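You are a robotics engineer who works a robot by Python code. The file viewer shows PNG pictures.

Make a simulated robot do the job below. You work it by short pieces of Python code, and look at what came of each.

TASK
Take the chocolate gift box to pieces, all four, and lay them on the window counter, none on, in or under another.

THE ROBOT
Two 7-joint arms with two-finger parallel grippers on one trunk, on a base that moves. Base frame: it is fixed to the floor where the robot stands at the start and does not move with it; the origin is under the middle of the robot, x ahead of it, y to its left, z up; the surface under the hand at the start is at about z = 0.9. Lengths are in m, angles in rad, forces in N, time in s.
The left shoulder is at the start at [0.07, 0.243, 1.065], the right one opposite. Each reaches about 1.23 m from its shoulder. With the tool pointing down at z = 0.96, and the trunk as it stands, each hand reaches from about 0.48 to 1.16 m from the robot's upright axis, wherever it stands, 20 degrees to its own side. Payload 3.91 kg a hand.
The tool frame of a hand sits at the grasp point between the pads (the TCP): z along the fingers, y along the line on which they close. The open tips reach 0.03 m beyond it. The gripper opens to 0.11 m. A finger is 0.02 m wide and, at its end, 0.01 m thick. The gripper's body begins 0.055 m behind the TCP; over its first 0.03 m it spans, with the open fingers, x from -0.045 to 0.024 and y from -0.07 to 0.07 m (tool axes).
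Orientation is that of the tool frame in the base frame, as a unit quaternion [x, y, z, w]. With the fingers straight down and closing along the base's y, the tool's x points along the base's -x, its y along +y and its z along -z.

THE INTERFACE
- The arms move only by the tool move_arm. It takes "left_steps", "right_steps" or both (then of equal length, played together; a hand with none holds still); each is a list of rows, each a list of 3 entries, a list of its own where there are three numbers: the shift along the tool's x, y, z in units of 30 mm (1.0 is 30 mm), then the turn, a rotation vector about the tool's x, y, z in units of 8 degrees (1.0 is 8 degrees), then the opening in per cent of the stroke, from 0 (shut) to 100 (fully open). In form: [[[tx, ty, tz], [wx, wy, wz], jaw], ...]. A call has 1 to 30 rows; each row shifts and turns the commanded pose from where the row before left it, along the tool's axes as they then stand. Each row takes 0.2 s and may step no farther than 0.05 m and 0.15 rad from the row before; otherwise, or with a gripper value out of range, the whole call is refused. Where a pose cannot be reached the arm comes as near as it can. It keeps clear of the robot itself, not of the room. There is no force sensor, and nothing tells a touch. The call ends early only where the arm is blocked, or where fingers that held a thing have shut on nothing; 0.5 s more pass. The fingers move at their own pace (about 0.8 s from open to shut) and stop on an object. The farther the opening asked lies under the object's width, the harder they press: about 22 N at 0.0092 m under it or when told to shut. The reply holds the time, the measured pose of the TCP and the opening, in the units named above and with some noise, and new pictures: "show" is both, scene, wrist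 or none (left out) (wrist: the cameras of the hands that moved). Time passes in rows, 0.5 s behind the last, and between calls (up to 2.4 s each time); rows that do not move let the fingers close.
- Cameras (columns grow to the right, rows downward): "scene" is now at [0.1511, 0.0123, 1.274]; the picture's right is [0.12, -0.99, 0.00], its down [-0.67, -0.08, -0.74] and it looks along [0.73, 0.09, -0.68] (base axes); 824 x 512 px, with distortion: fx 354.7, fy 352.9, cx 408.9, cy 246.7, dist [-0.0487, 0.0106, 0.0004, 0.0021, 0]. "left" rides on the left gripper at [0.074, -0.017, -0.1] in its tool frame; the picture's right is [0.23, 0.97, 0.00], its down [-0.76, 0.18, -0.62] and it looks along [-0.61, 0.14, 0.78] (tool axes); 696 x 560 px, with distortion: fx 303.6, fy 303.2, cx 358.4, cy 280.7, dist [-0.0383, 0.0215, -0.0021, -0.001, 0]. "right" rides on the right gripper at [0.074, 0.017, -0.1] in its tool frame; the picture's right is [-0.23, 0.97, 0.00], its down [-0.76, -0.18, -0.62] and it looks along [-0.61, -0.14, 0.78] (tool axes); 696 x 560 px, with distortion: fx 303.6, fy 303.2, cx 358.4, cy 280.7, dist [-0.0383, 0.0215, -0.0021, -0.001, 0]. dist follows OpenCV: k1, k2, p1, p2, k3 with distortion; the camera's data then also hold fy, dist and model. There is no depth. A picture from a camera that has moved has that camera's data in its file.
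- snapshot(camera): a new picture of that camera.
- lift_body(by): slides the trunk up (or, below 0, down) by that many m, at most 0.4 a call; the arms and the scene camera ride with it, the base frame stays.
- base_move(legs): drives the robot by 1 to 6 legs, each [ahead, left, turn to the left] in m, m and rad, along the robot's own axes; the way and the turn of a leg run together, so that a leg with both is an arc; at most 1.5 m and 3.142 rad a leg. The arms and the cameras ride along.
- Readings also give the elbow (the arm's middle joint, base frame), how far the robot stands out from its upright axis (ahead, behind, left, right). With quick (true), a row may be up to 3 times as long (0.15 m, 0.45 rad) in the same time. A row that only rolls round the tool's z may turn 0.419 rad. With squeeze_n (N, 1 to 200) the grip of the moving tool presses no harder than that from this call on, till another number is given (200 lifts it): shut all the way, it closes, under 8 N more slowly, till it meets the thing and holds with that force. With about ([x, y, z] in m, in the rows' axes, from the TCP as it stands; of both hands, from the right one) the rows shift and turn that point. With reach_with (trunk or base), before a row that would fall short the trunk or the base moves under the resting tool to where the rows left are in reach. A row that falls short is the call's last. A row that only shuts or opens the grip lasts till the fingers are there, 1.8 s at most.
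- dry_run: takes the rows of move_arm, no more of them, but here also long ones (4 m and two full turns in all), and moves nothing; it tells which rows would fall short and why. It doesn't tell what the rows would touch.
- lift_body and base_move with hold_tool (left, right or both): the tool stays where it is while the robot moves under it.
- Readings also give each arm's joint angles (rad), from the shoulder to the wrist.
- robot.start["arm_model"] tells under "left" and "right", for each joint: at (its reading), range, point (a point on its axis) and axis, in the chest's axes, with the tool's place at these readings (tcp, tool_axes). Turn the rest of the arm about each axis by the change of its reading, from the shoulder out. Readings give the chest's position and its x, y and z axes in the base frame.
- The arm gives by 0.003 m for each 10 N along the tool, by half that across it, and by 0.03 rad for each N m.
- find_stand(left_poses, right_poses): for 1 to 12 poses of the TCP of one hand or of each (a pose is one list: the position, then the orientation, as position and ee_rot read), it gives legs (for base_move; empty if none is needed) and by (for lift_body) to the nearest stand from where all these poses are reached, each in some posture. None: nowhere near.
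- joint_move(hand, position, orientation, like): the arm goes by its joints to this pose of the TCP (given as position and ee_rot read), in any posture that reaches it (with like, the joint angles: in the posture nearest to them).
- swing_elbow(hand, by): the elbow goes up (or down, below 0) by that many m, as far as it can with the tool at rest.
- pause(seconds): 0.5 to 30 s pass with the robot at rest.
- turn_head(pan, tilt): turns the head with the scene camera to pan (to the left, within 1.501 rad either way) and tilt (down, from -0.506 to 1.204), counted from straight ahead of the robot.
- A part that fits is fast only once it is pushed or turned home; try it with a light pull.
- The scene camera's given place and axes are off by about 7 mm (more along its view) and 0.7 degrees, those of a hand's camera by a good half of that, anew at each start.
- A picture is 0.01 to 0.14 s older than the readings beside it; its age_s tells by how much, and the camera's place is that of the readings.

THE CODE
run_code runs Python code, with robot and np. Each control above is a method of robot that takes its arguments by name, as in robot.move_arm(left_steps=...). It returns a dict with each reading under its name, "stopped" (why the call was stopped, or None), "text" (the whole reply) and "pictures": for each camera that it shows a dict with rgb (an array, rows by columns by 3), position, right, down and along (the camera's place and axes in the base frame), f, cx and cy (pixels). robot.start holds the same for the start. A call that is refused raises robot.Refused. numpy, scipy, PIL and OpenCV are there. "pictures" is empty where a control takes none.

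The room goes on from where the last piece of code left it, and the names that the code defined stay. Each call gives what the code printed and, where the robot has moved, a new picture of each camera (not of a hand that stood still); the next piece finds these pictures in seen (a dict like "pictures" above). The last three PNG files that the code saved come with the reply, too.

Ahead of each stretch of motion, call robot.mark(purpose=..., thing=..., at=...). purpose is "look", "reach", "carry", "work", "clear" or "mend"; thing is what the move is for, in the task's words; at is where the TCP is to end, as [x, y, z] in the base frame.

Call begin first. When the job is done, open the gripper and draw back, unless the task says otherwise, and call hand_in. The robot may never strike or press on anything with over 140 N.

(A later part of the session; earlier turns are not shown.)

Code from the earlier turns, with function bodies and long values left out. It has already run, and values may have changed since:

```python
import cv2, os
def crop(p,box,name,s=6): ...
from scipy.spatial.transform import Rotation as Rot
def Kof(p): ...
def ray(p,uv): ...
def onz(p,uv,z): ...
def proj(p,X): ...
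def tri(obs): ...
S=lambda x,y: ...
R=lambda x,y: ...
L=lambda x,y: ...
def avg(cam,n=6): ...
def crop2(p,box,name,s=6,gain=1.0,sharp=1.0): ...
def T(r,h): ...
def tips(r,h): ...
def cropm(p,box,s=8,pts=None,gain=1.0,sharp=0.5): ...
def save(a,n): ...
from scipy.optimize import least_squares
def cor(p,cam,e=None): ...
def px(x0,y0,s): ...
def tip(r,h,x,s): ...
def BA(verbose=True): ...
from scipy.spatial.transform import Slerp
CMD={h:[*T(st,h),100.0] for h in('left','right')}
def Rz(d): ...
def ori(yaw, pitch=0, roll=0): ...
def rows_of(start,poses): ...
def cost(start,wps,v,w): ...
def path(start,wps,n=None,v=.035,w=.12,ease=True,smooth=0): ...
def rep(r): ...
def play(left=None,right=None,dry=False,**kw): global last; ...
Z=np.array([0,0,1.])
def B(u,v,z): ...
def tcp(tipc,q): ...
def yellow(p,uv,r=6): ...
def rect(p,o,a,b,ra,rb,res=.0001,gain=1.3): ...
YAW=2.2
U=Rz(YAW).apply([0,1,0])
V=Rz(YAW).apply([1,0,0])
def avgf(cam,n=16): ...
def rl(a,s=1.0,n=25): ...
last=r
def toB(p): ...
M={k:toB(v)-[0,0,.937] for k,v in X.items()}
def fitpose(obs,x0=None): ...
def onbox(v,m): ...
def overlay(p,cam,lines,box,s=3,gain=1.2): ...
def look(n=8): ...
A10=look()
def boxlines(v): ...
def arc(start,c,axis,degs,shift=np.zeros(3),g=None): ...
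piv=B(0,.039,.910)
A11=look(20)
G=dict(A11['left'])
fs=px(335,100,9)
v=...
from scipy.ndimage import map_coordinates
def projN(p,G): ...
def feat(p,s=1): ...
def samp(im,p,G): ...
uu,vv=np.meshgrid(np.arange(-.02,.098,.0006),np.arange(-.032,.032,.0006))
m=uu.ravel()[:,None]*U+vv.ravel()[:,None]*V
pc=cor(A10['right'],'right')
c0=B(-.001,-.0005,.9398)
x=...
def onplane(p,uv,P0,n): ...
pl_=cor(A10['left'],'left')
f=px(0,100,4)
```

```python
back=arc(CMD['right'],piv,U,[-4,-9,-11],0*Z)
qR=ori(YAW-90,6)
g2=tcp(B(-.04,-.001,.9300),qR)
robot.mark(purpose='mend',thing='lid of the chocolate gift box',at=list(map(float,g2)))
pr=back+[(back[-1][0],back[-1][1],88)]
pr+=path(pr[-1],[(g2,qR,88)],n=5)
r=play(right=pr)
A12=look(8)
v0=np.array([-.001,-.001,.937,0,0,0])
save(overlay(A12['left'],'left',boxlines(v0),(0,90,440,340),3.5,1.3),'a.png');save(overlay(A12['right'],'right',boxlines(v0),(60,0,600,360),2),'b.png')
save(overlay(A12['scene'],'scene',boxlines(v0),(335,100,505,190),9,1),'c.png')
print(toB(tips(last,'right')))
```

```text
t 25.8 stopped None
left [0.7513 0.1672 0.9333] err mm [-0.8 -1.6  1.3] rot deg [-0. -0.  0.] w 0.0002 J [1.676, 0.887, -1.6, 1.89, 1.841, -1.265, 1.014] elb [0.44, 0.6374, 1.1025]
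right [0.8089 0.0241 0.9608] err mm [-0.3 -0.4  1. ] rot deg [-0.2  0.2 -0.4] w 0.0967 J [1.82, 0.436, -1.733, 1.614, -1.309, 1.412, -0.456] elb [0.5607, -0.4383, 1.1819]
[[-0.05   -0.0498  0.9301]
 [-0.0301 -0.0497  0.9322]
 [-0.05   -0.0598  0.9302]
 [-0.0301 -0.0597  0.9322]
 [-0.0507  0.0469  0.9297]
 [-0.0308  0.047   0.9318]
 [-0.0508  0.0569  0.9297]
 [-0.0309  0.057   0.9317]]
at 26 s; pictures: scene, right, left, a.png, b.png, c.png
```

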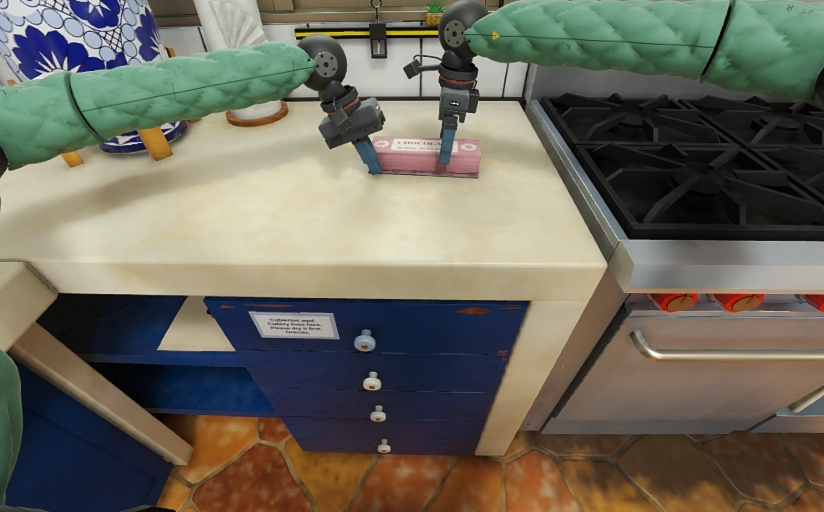

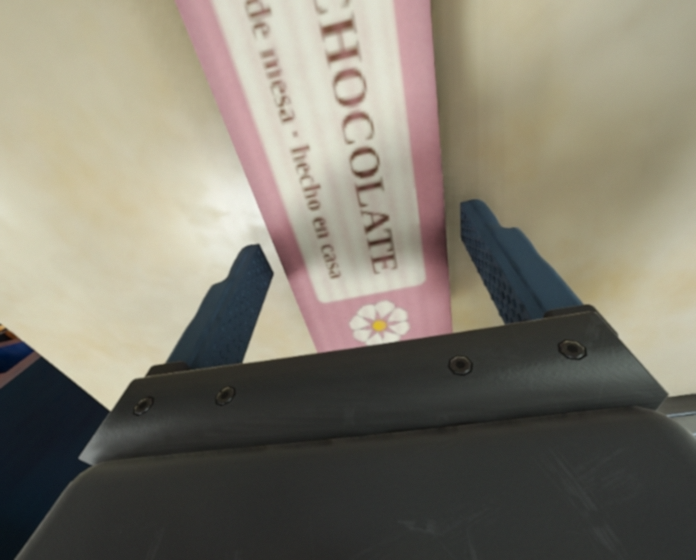

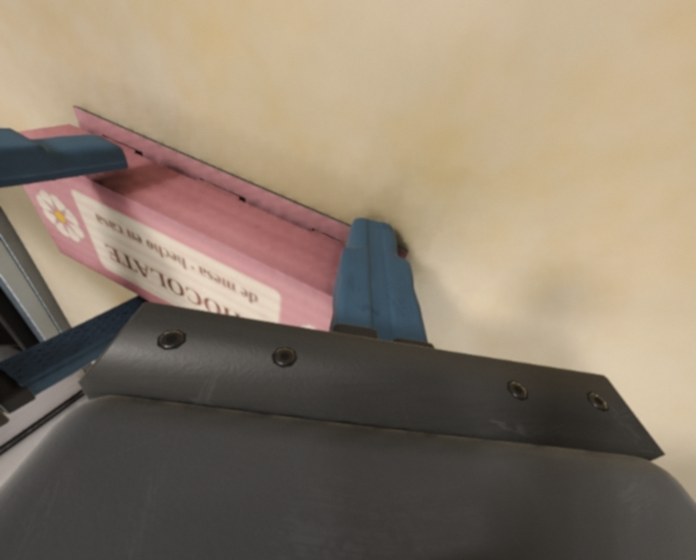

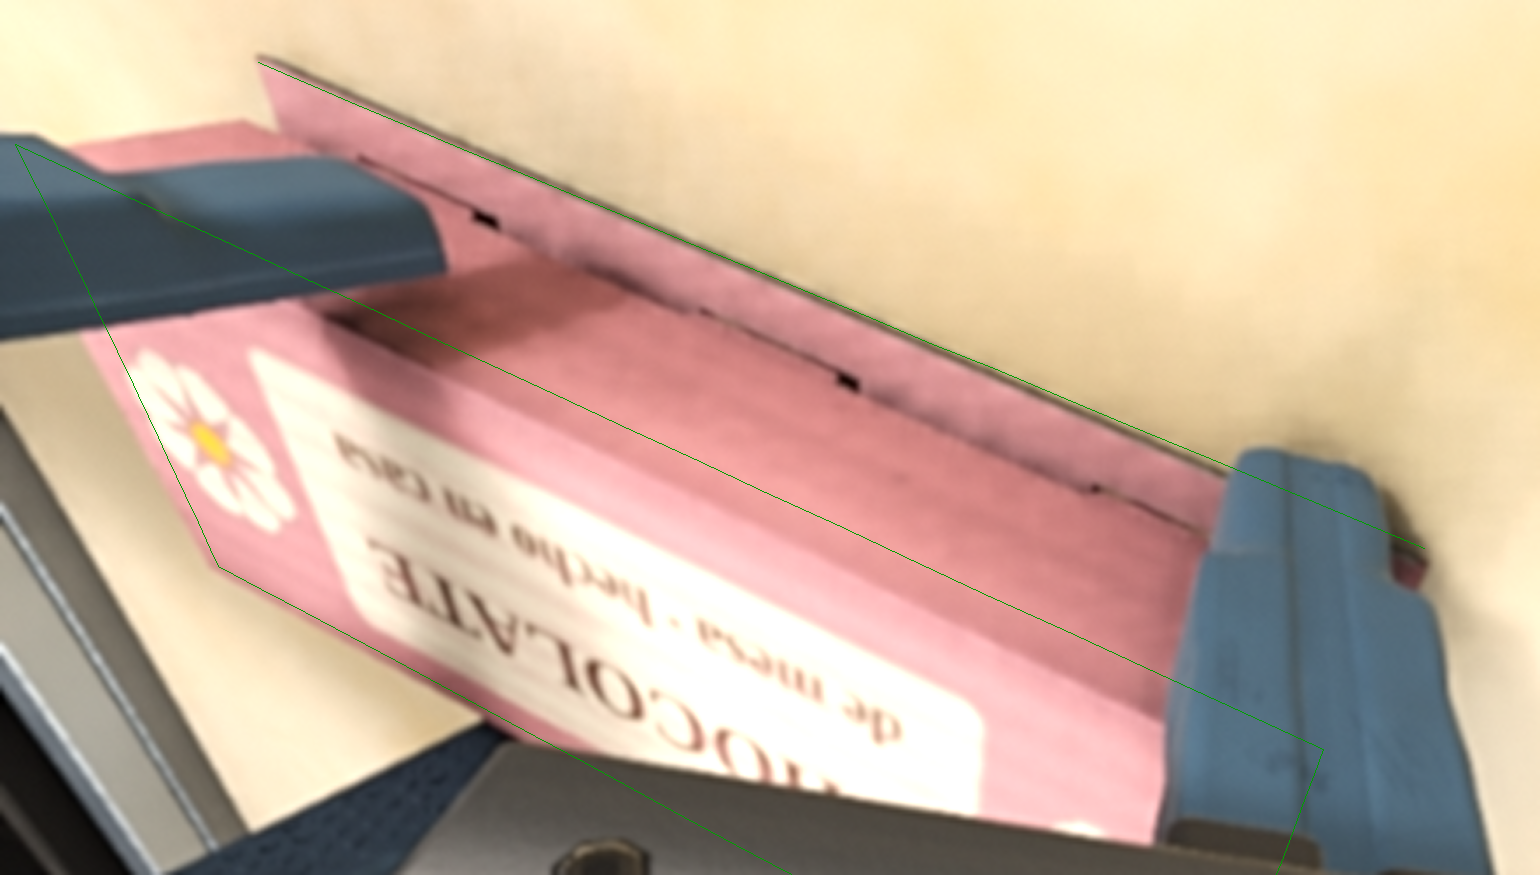

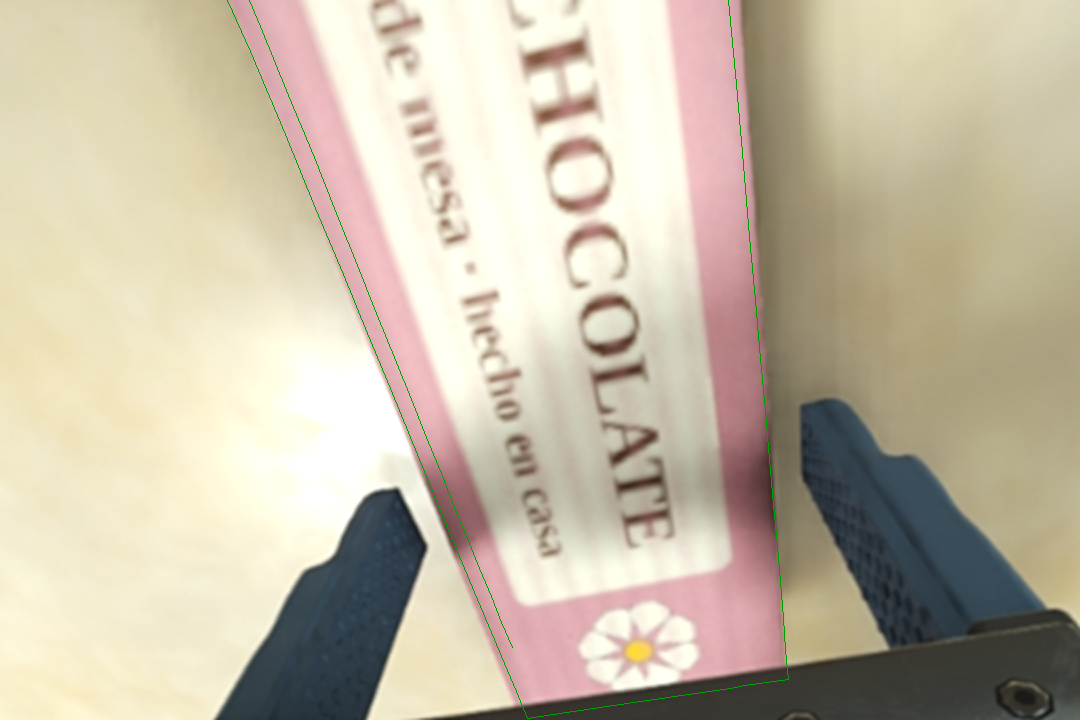

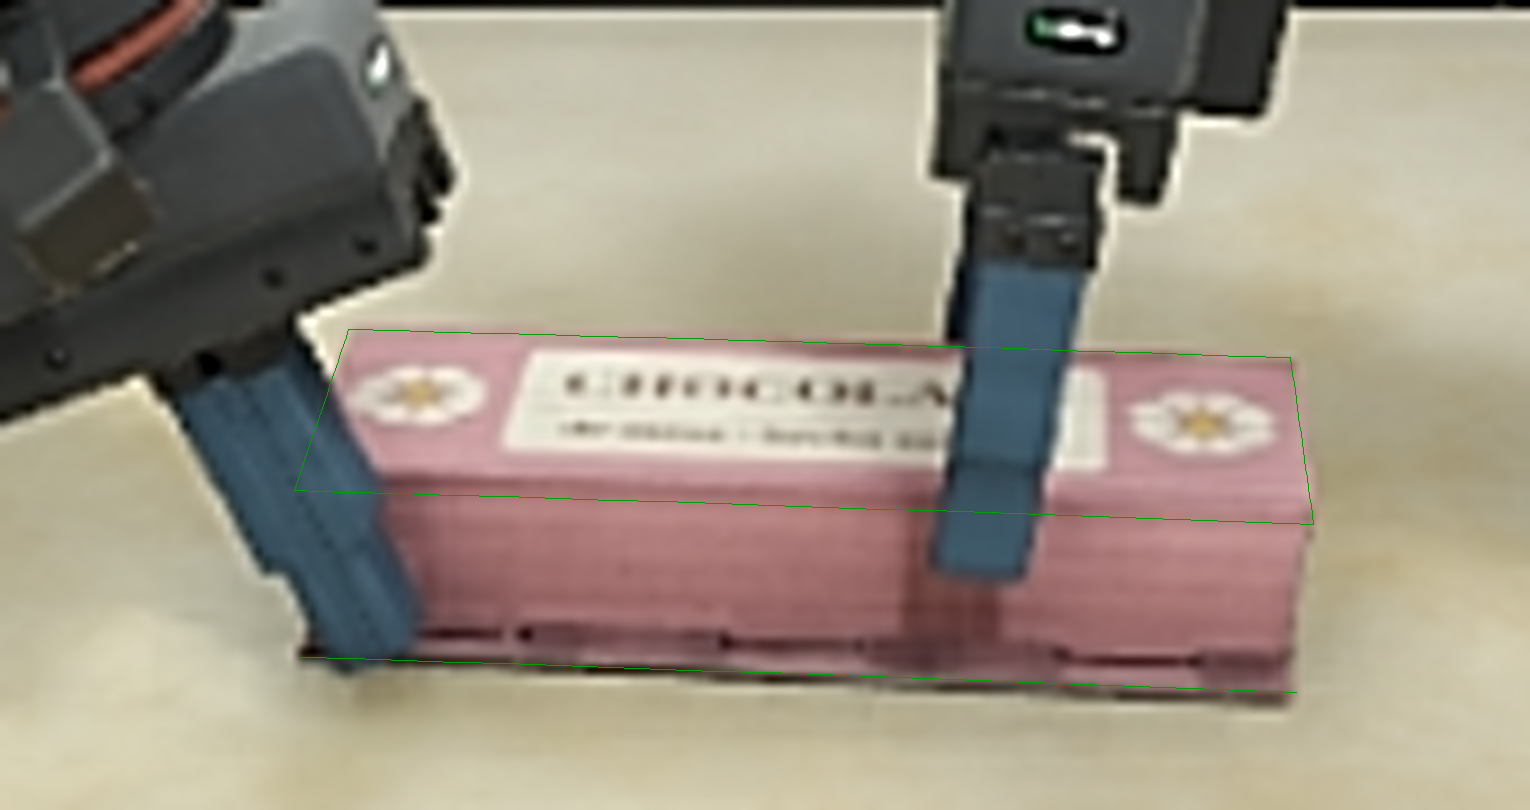

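```python
pl_=cor(A12['left'],'left'); f=px(0,90,3.5)
for n,a in dict(flange=(256,55),Nb=(243,121),Nedge=(70,146),Tedge=(84,333),Tf=(216,566)).items():
    print(n,toB(onplane(pl_,f(*a),B(-.1122+(.0014 if n[0]=='N' else 0),0,0),U)))
q3=Rot.from_rotvec(np.radians(3)*U)*qR
g3=tcp(B(-.04,-.0003,.9325),q3)
robot.mark(purpose='reach',thing='lid of the chocolate gift box',at=list(map(float,g3)))
r=play(right=[(g3,q3,80),(g3,q3,0)],squeeze_n=8)
if .075<r['right_grip_width']<.085:
    pr=arc(CMD['right'],B(0,.038,.934),U,[1.5,4,6.5,8])
    robot.mark(purpose='work',thing='lid of the chocolate gift box',at=list(map(float,pr[-1][0])))
    r=play(right=pr)
A13=look(8)
save(overlay(A13['left'],'left',boxlines(v0),(0,90,440,340),3.5,1.3),'a.png')
save(overlay(A13['scene'],'scene',boxlines(v0),(335,100,505,190),9,1),'c.png')
```

```text
flange [-0.1122 -0.0523  0.9012]
Nb [-0.1108 -0.0425  0.9074]
Nedge [-0.1108 -0.0405  0.9316]
Tedge [-0.1122 -0.0114  0.94  ]
Tf [-0.1122  0.0383  0.9372]
t 27.6 stopped None
left [0.7512 0.1672 0.9333] err mm [-0.9 -1.6  1.3] rot deg [-0.  -0.   0.1] w 0.0002 J [1.676, 0.887, -1.6, 1.89, 1.841, -1.265, 1.014] elb [0.44, 0.6374, 1.1025]
right [0.8098 0.0242 0.9633] err mm [-1.7 -0.4  1. ] rot deg [-0.2  0.   0.1] w 0.0807 J [1.812, 0.428, -1.723, 1.581, -1.265, 1.447, -0.485] elb [0.5627, -0.4343, 1.1782]
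t 28.7 stopped None
left [0.7511 0.1669 0.9334] err mm [-1.  -1.9  1.4] rot deg [-0.   0.1  0.1] w 0.0002 J [1.676, 0.887, -1.6, 1.89, 1.84, -1.264, 1.014] elb [0.4392, 0.6386, 1.1018]
right [0.8145 0.0236 0.9678] err mm [-1.3 -1.1  0.7] rot deg [-0.3 -0.4 -0.1] w 0.0809 J [1.803, 0.398, -1.721, 1.497, -1.152, 1.529, -0.527] elb [0.5722, -0.4211, 1.1774]
at 29 s; pictures: scene, right, a.png, c.png
```

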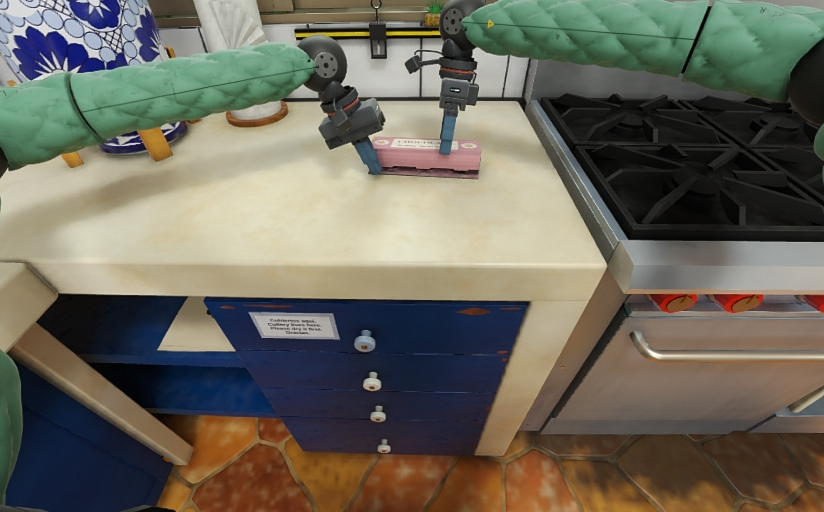

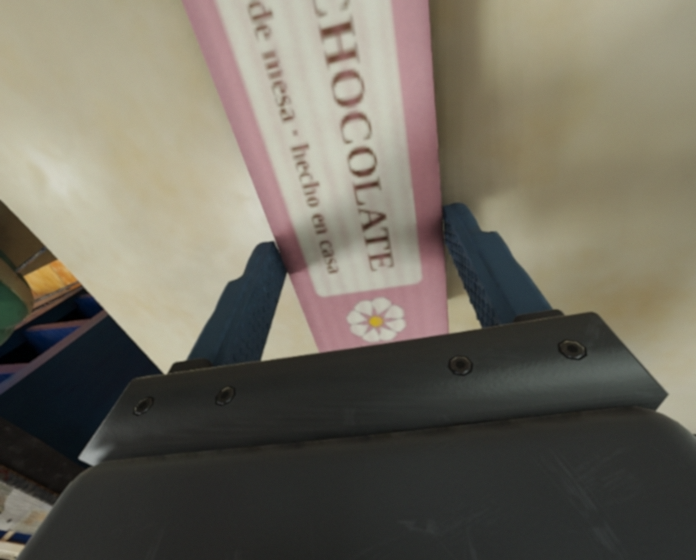

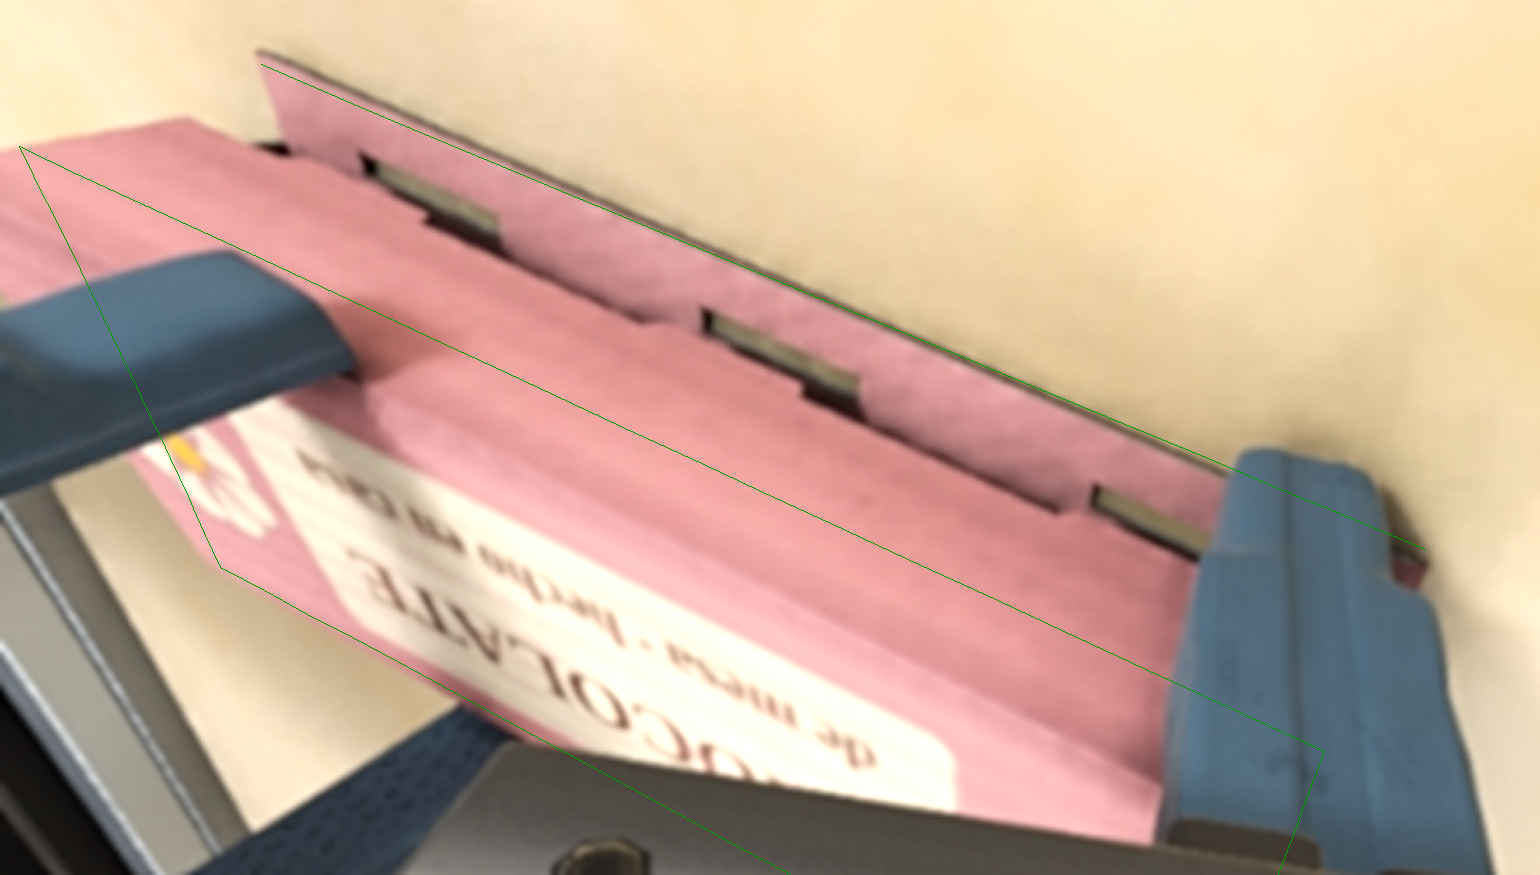

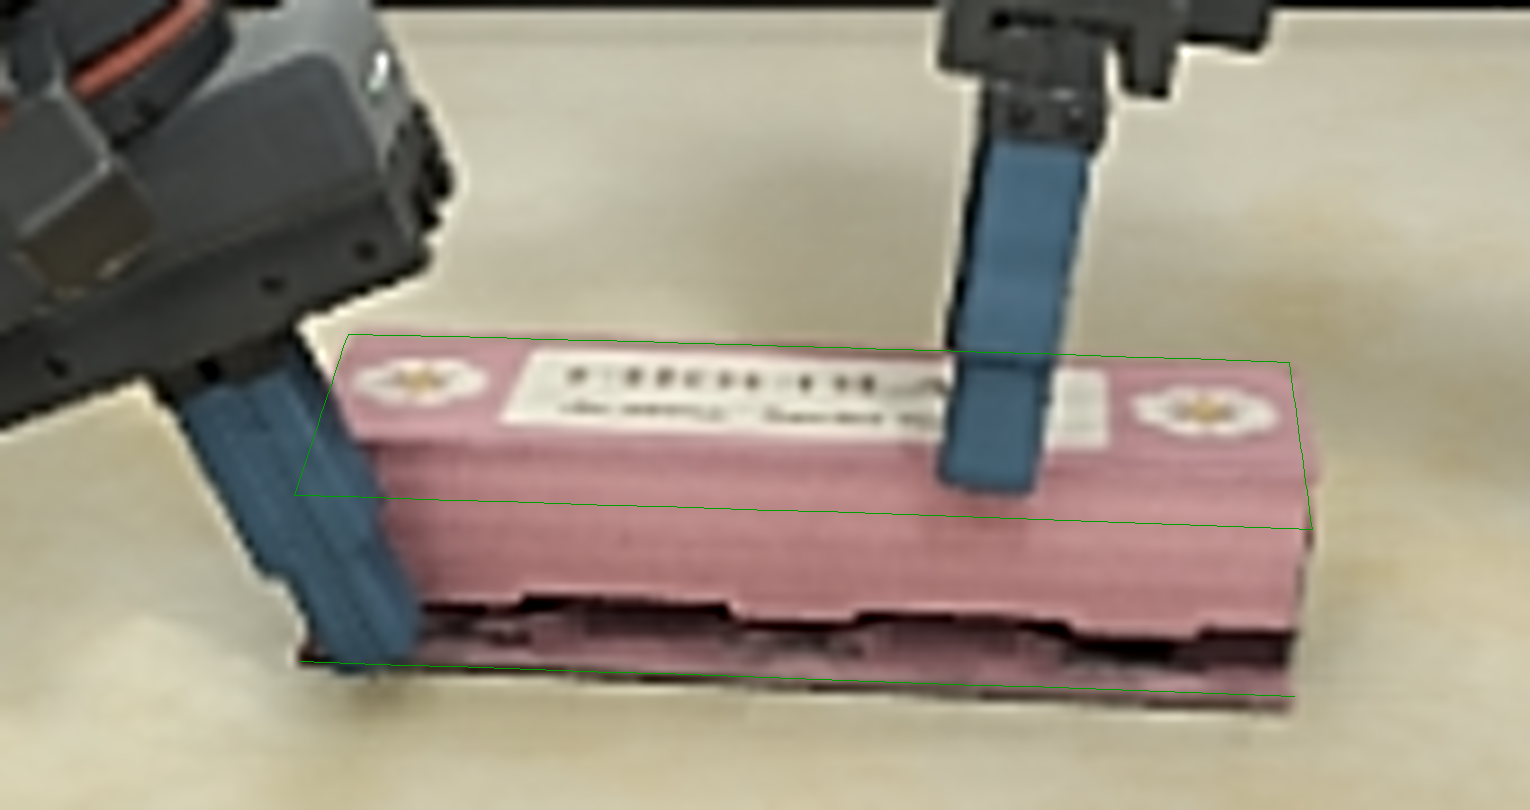

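```python
HB=B(0,.037,.9015); HT=B(0,.038,.934)
def lidpose(al,be):
    a=arc((g3,q3,0),HT,U,[al-3])[0]
    return arc(a,HB,U,[be])[0] if be else a
pr=[lidpose(a,b) for a,b in[(12.3,.7),(13.5,3.5),(14,7.5),(14,12.5),(14,17),(14,19.5)]]
robot.mark(purpose='work',thing='lid of the chocolate gift box',at=list(map(float,pr[-1][0])))
r=play(right=pr)
A14=look(8)
save(overlay(A14['left'],'left',[],(0,90,440,340),3.5,1.3),'a.png')
save(overlay(A14['scene'],'scene',[],(335,100,505,190),9,1.3),'c.png')
```

```text
t 30.5 stopped stopped in row 5 (right hand): the held thing left the tool; the commanded pose is now the measured one
left [0.7511 0.1672 0.9335] err mm [-1.  -1.6  1.5] rot deg [-0.   0.2 -0. ] w 0.0002 J [1.676, 0.887, -1.6, 1.89, 1.841, -1.265, 1.014] elb [0.4392, 0.6386, 1.1018]
right [0.8291 0.0252 0.9743] err mm [-12.6  -0.5  -0.5] rot deg [ 0.  -7.4 -0.2] w 0.0606 J [1.754, 0.33, -1.695, 1.304, -0.963, 1.733, -0.586] elb [0.5866, -0.3825, 1.1527]
t: 30.5
left_position: [0.7511, 0.1672, 0.9335]
left_ee_rot: [-0.019, 0.981, -0.191, 0.002]
left_grip_width: 0.0002
left_joint angles: [1.676, 0.887, -1.6, 1.89, 1.841, -1.265, 1.014]
left_elbow: [0.4392, 0.6386, 1.1018]
right_position: [0.8291, 0.0252, 0.9743]
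right_ee_rot: [0.685, 0.691, -0.128, -0.192]
right_grip_width: 0.0606
right_joint angles: [1.754, 0.33, -1.695, 1.304, -0.963, 1.733, -0.586]
right_elbow: [0.5866, -0.3825, 1.1527]
right joints allow a turn about the tool's z of: [4.014, -2.443]
trunk travel left (down, up): [-0.51, 0.43]
robot x, y, heading: [-0.0011, 0.0001, -0.003]
stands out: [0.982, 0.27, 0.723, 0.469]
chest position: [0.0121, 0.0021, 1.0663]
chest axes: [[0.9999, 0.0, -0.0109], [-0.0001, 1.0, -0.0021], [0.0109, 0.0021, 0.9999]]
head pan, tilt: [0.117, 0.733]
stopped in row 5 (right hand): the held thing left the tool; the commanded pose is now the measured one
at 33 s; pictures: scene, right, a.png, c.png
```

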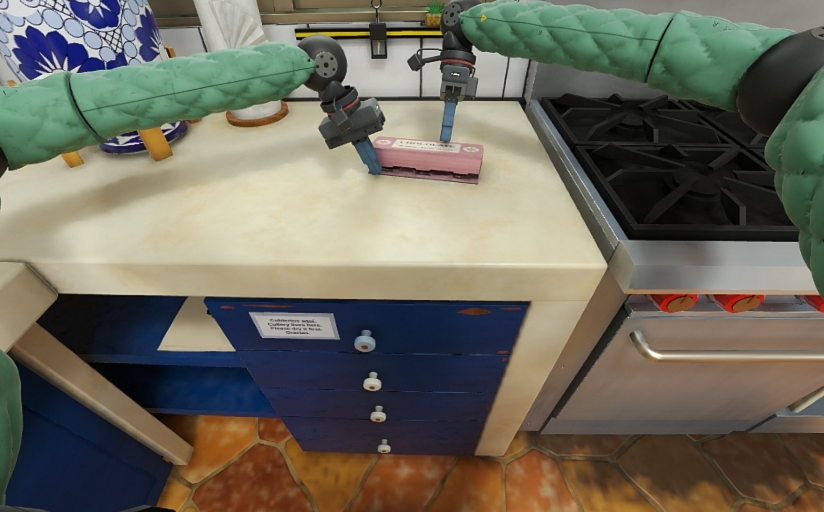

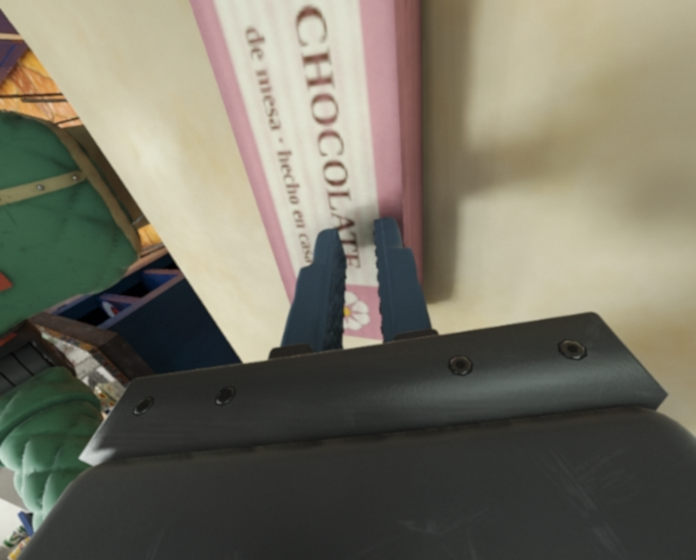

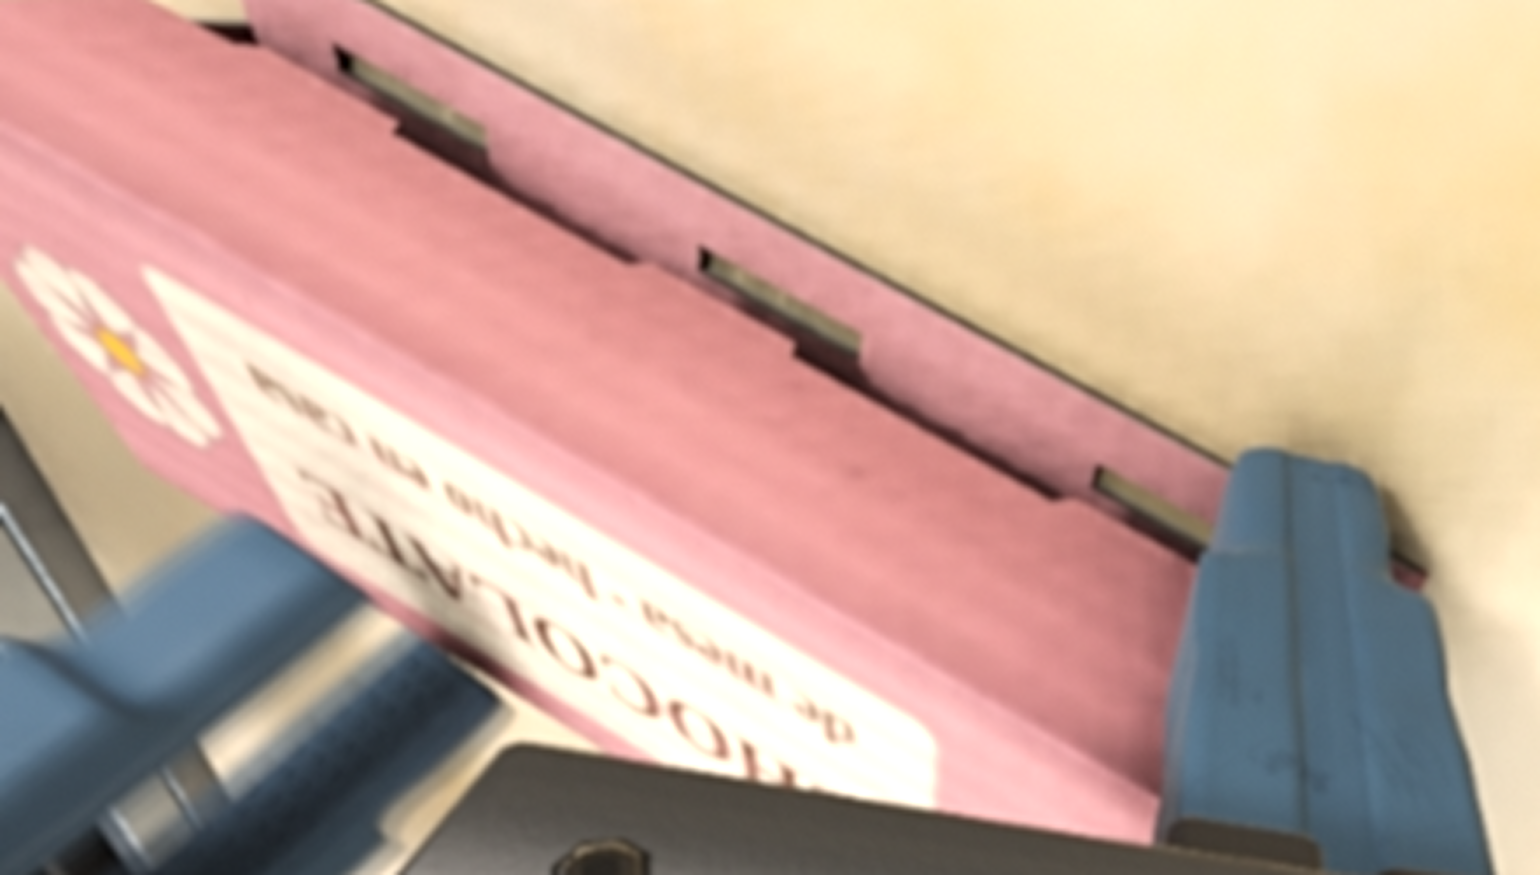

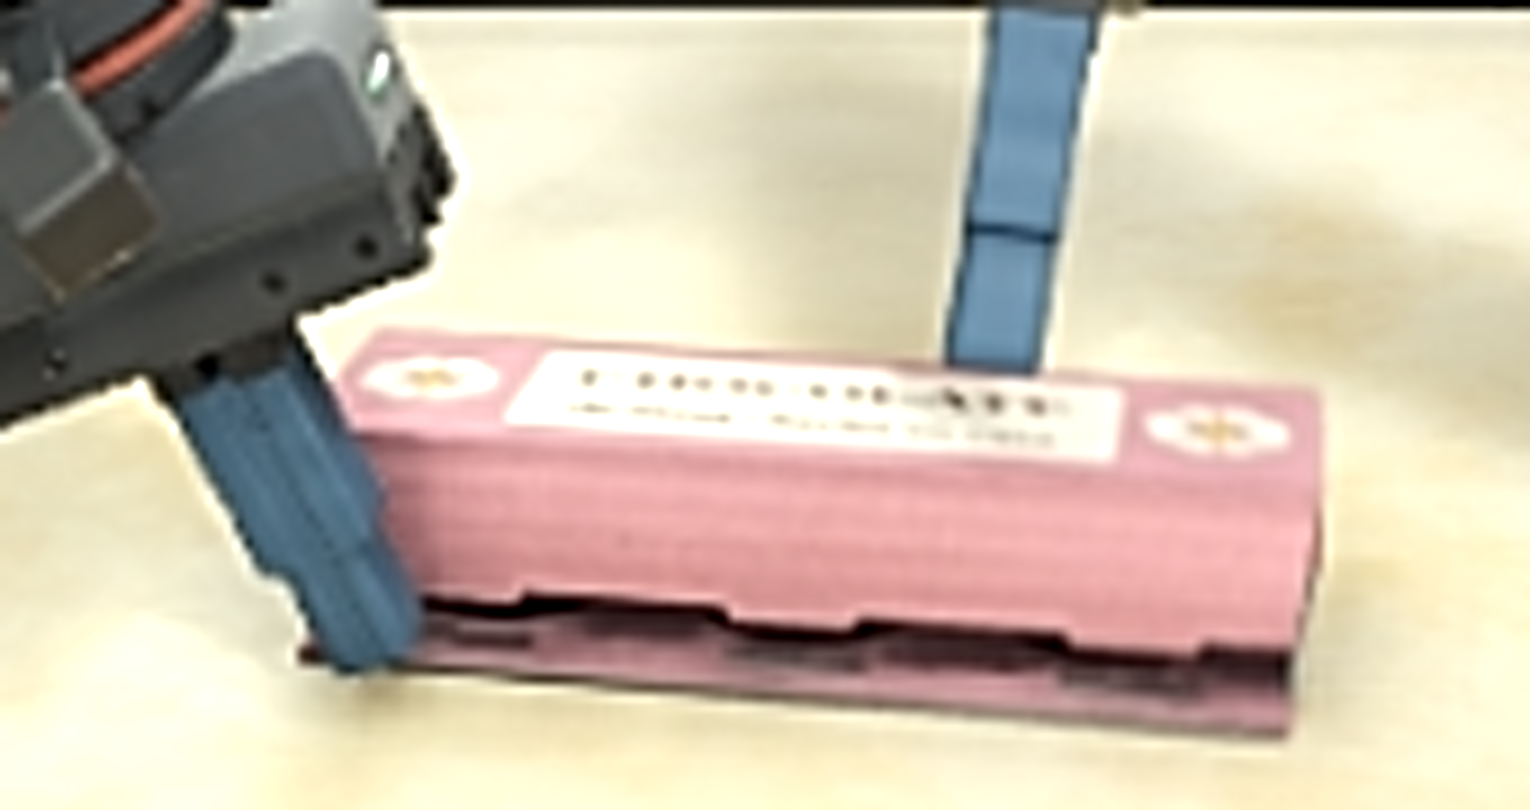

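```python
CMD['right']=[*T(last,'right'),0]
A14=look(12)
G=dict(A14['left']);G['rgb']=rl(G['rgb'],.9,10)
save(overlay(G,'left',[],(0,60,440,340),3.5,1.3),'a.png')
save(overlay(A14['right'],'right',[],(160,0,500,360),3,1.3),'b.png')
a=cropm(A14['scene'],(360,130,495,190),11,sharp=0).astype(float)
save((255*(a/255)**.6).astype(np.uint8),'c.png')
pl_=cor(A13['left'],'left'); f=px(0,90,3.5)
for n,a in dict(flange13=(255,49),Nb13=(187,117),Nedge13=(0,152)).items():
    print(n,toB(onplane(pl_,f(*a),B(-.1122+(.0014 if n[0]=='N' else 0),0,0),U)))
print(toB(tips(last,'left')))
fs=px(335,100,9)
v=fitpose([('left',A14['left'],'flowerR',f(118,350)),('left',A14['left'],'top far R',f(136,458)),
('scene',A14['scene'],'flowerL',fs(430,377)),('scene',A14['scene'],'flowerR',fs(1218,430)),
('scene',A14['scene'],'top far R',fs(1322,389)),('scene',A14['scene'],'top far L',fs(376,328)),('scene',A14['scene'],'label nearL',fs(505,421)),('right',A14['right'],'flowerR',yellow(A14['right'],(347,311),5))][:-1])
```

```text
flange13 [-0.1122 -0.0535  0.9014]
Nb13 [-0.1108 -0.0441  0.9155]
Nedge13 [-0.1108 -0.0406  0.94  ]
[[ 0.0904 -0.0437  0.9057]
 [ 0.0904 -0.0637  0.9058]
 [ 0.0811 -0.0437  0.9094]
 [ 0.0811 -0.0637  0.9095]
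 [ 0.0906 -0.0437  0.9056]
 [ 0.0906 -0.0637  0.9057]
 [ 0.0998 -0.0437  0.9019]
 [ 0.0998 -0.0637  0.9019]]
code9:12: RuntimeWarning: invalid value encountered in scalar divide
  yy,xx=np.mgrid[max(v-r,0):v+r+1,u-r:u+r+1]; return ((m*xx).sum()/m.sum(),(m*yy).sum()/m.sum())
top centre [-0.0022 -0.0069  0.9446] rot deg [-1.0771 11.5215 -8.4994] res [-0.4 -0.6  0.2  1.3  0.2  0.  -0.8  1.   0.3  1.1  1.6  0.1 -1.2 -0.3]
at 34 s; pictures: a.png, b.png, c.png
```

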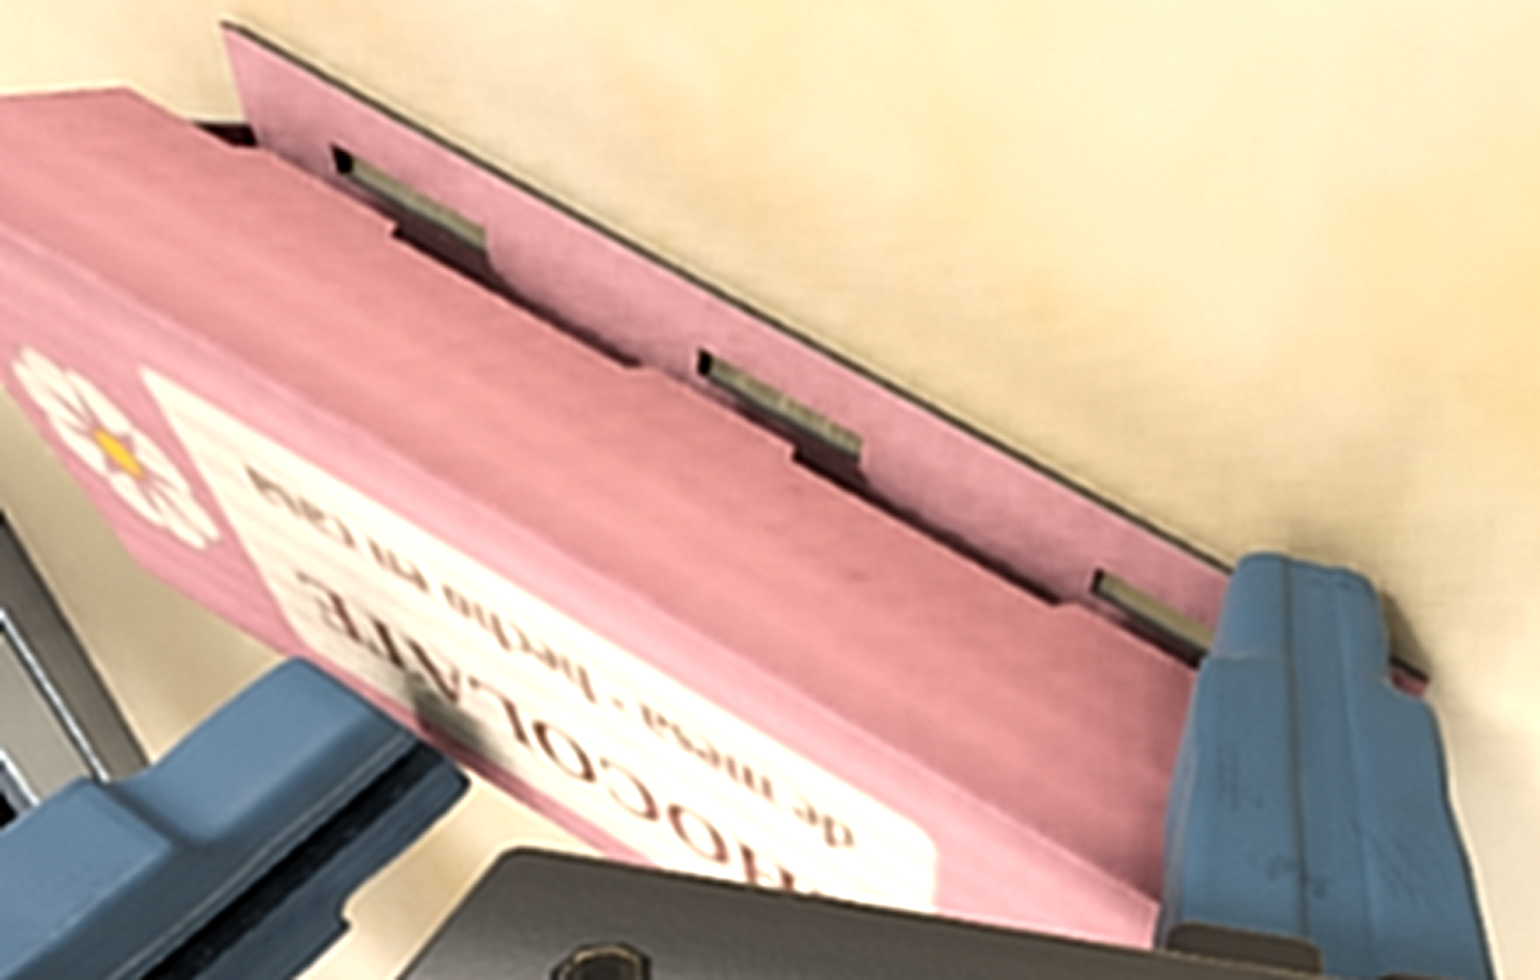

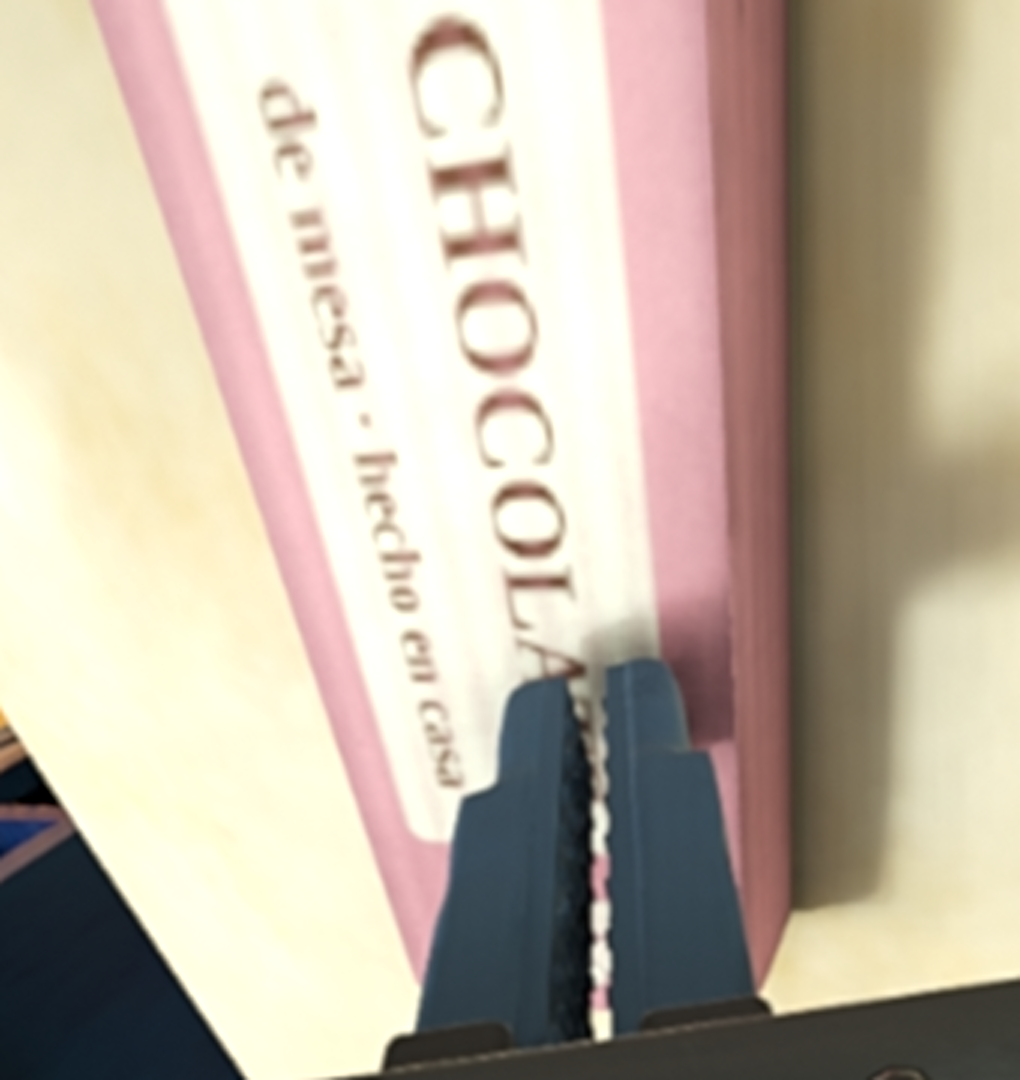

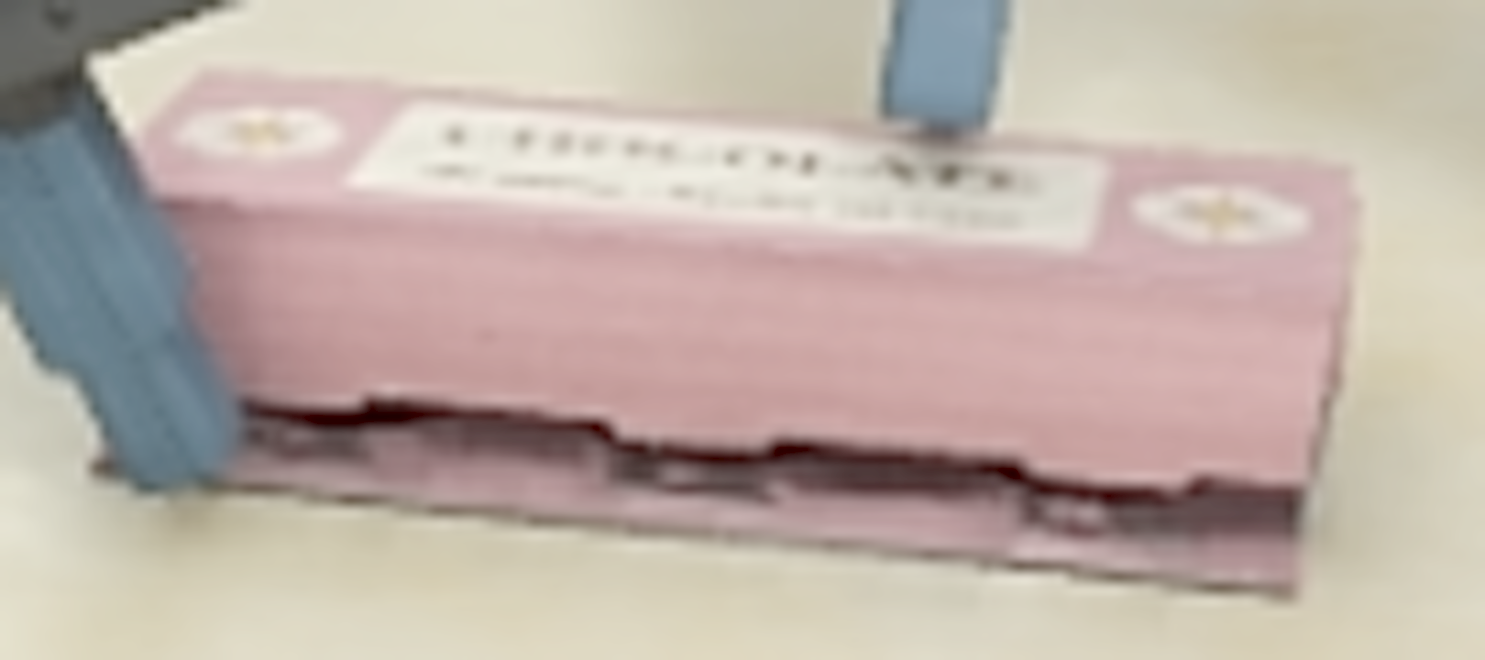

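```python
f=px(0,60,3.5); pl_=cor(A14['left'],'left')
a=onz(pl_,f(221,22),.9012); b=onz(pl_,f(1428,678),.9012); print(a,b,np.linalg.norm(b-a))
U=(b-a)/np.linalg.norm(b-a); V=np.cross(U,Z); YAW=np.degrees(np.arctan2(V[1],V[0]))
C0=(a+b)/2+.0505*V; C0[2]=0; print(YAW,C0)
for n,a in dict(Nb=(127,86),Nedge=(0,98),Tedge=(0,380),Tf=(136,562),ERb=(257,128),ERe=(192,121)).items():
    print(n,toB(onplane(pl_,f(*a),B(-.1112+(.0014 if n[0]=='N' else 0),0,0),U)))
print(toB(tips(last,'left')))
qH=ori(YAW-90,55)
def lead(p,q): return np.array(p)-q.apply([.01,0,.03])
h0=lead(B(-.125,-.019,.9405),qH)
q0=CMD['right'][1]; sl=Slerp([0,1],Rot.concatenate([q0,qH]))
print(toB(CMD['right'][0]+q0.apply([0,0,.03])))
w=[(lead(B(-.06,.012,.968),sl(.3)),sl(.3),0),(lead(B(-.125,-.012,.968),sl(.82)),sl(.82),0),(lead(B(-.133,-.019,.952),qH),qH,0),(h0,qH,0)]
pr=path(CMD['right'],w,v=.02,smooth=1)
print(toB(np.array([p+q.apply([.01,0,.03]) for p,q,g in pr])),toB(np.array([p+q.apply([-.01,0,.03]) for p,q,g in pr])))
r=play(right=pr,dry=True)
```

```text
[ 0.7391 -0.0452  0.9012] [0.7556 0.1772 0.9012] 0.22300900441586458
-4.2498658113152965 [0.7977 0.0623 0.    ]
Nb [-0.1098 -0.0415  0.9172]
Nedge [-0.1098 -0.0391  0.9321]
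Tedge [-0.1112  0.0016  0.9452]
Tf [-0.1112  0.0391  0.9385]
ERb [-0.1112 -0.0352  0.9003]
ERe [-0.1112 -0.0362  0.9094]
[[ 0.091  -0.0431  0.9057]
 [ 0.0888 -0.063   0.9058]
 [ 0.0818 -0.0421  0.9094]
 [ 0.0796 -0.062   0.9095]
 [ 0.0912 -0.0432  0.9056]
 [ 0.089  -0.063   0.9057]
 [ 0.1004 -0.0442  0.9019]
 [ 0.0982 -0.0641  0.9019]]
[-0.033   0.0207  0.9475]
[[-0.0327  0.0178  0.953 ]
 [-0.0452  0.0152  0.9599]
 [-0.06    0.0114  0.9657]
 [-0.0747  0.0064  0.9675]
 [-0.0896  0.0009  0.9673]
 [-0.1048 -0.0047  0.9674]
 [-0.1184 -0.0101  0.9658]
 [-0.1269 -0.0148  0.9595]
 [-0.1285 -0.0178  0.9502]
 [-0.125  -0.019   0.9405]] [[-0.0524  0.0187  0.9502]
 [-0.0646  0.0156  0.9551]
 [-0.0788  0.0114  0.9589]
 [-0.0927  0.0061  0.9587]
 [-0.1066  0.0004  0.9567]
 [-0.1205 -0.0052  0.9551]
 [-0.1327 -0.0105  0.9519]
 [-0.1397 -0.0151  0.9441]
 [-0.14   -0.0178  0.9338]
 [-0.1365 -0.019   0.9241]]
10 every row is in reach
at 34 s; pictures: scene, right
```

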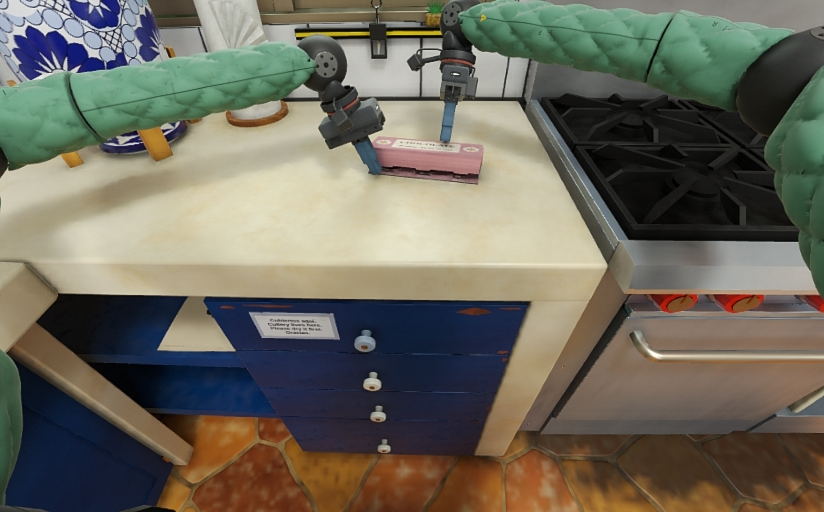

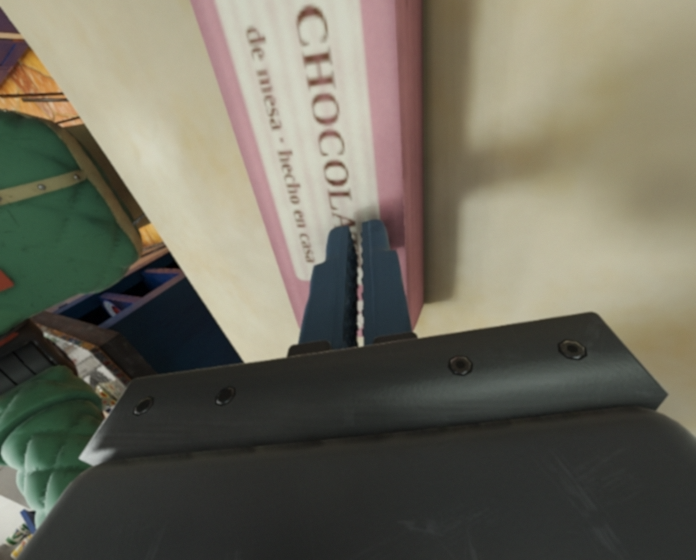

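```python
robot.mark(purpose='mend',thing='lid of the chocolate gift box',at=list(map(float,h0)))
r=play(right=pr)
A15=look(10)
G=dict(A15['right']);G['rgb']=rl(G['rgb'],.9,10)
save(overlay(G,'right',[],(260,100,560,320),5,1.4),'a.png')
save(rect(cor(A15['right'],'right'),B(-.1112,0,.9),V,Z,(-.06,.06),(-.01,.07),gain=1.5),'b.png')
save(overlay(A15['scene'],'scene',[],(400,100,570,200),8,1),'c.png')
print(toB(tips(last,'right')))
```

```text
t 36.5 stopped None
left [0.7522 0.165  0.9343] err mm [ 0.1 -3.8  2.3] rot deg [-0.   0.2 -0. ] w 0.0002 J [1.676, 0.887, -1.6, 1.887, 1.843, -1.267, 1.011] elb [0.4413, 0.6353, 1.1027]
right [ 0.768  -0.093   0.9495] err mm [ 0.8 -1.8 -0. ] rot deg [-0.1  0.  -0.1] w 0.0002 J [1.47, 0.892, -1.435, 1.876, -1.044, 0.838, -0.728] elb [0.4364, -0.641, 1.0339]
[[-0.1383 -0.0182  0.9241]
 [-0.1267 -0.0181  0.9404]
 [-0.1382 -0.0282  0.9241]
 [-0.1267 -0.0281  0.9404]
 [-0.1383 -0.018   0.9241]
 [-0.1267 -0.0179  0.9404]
 [-0.1383 -0.008   0.9241]
 [-0.1268 -0.0079  0.9404]]
at 36 s; pictures: scene, right, a.png, b.png, c.png
```

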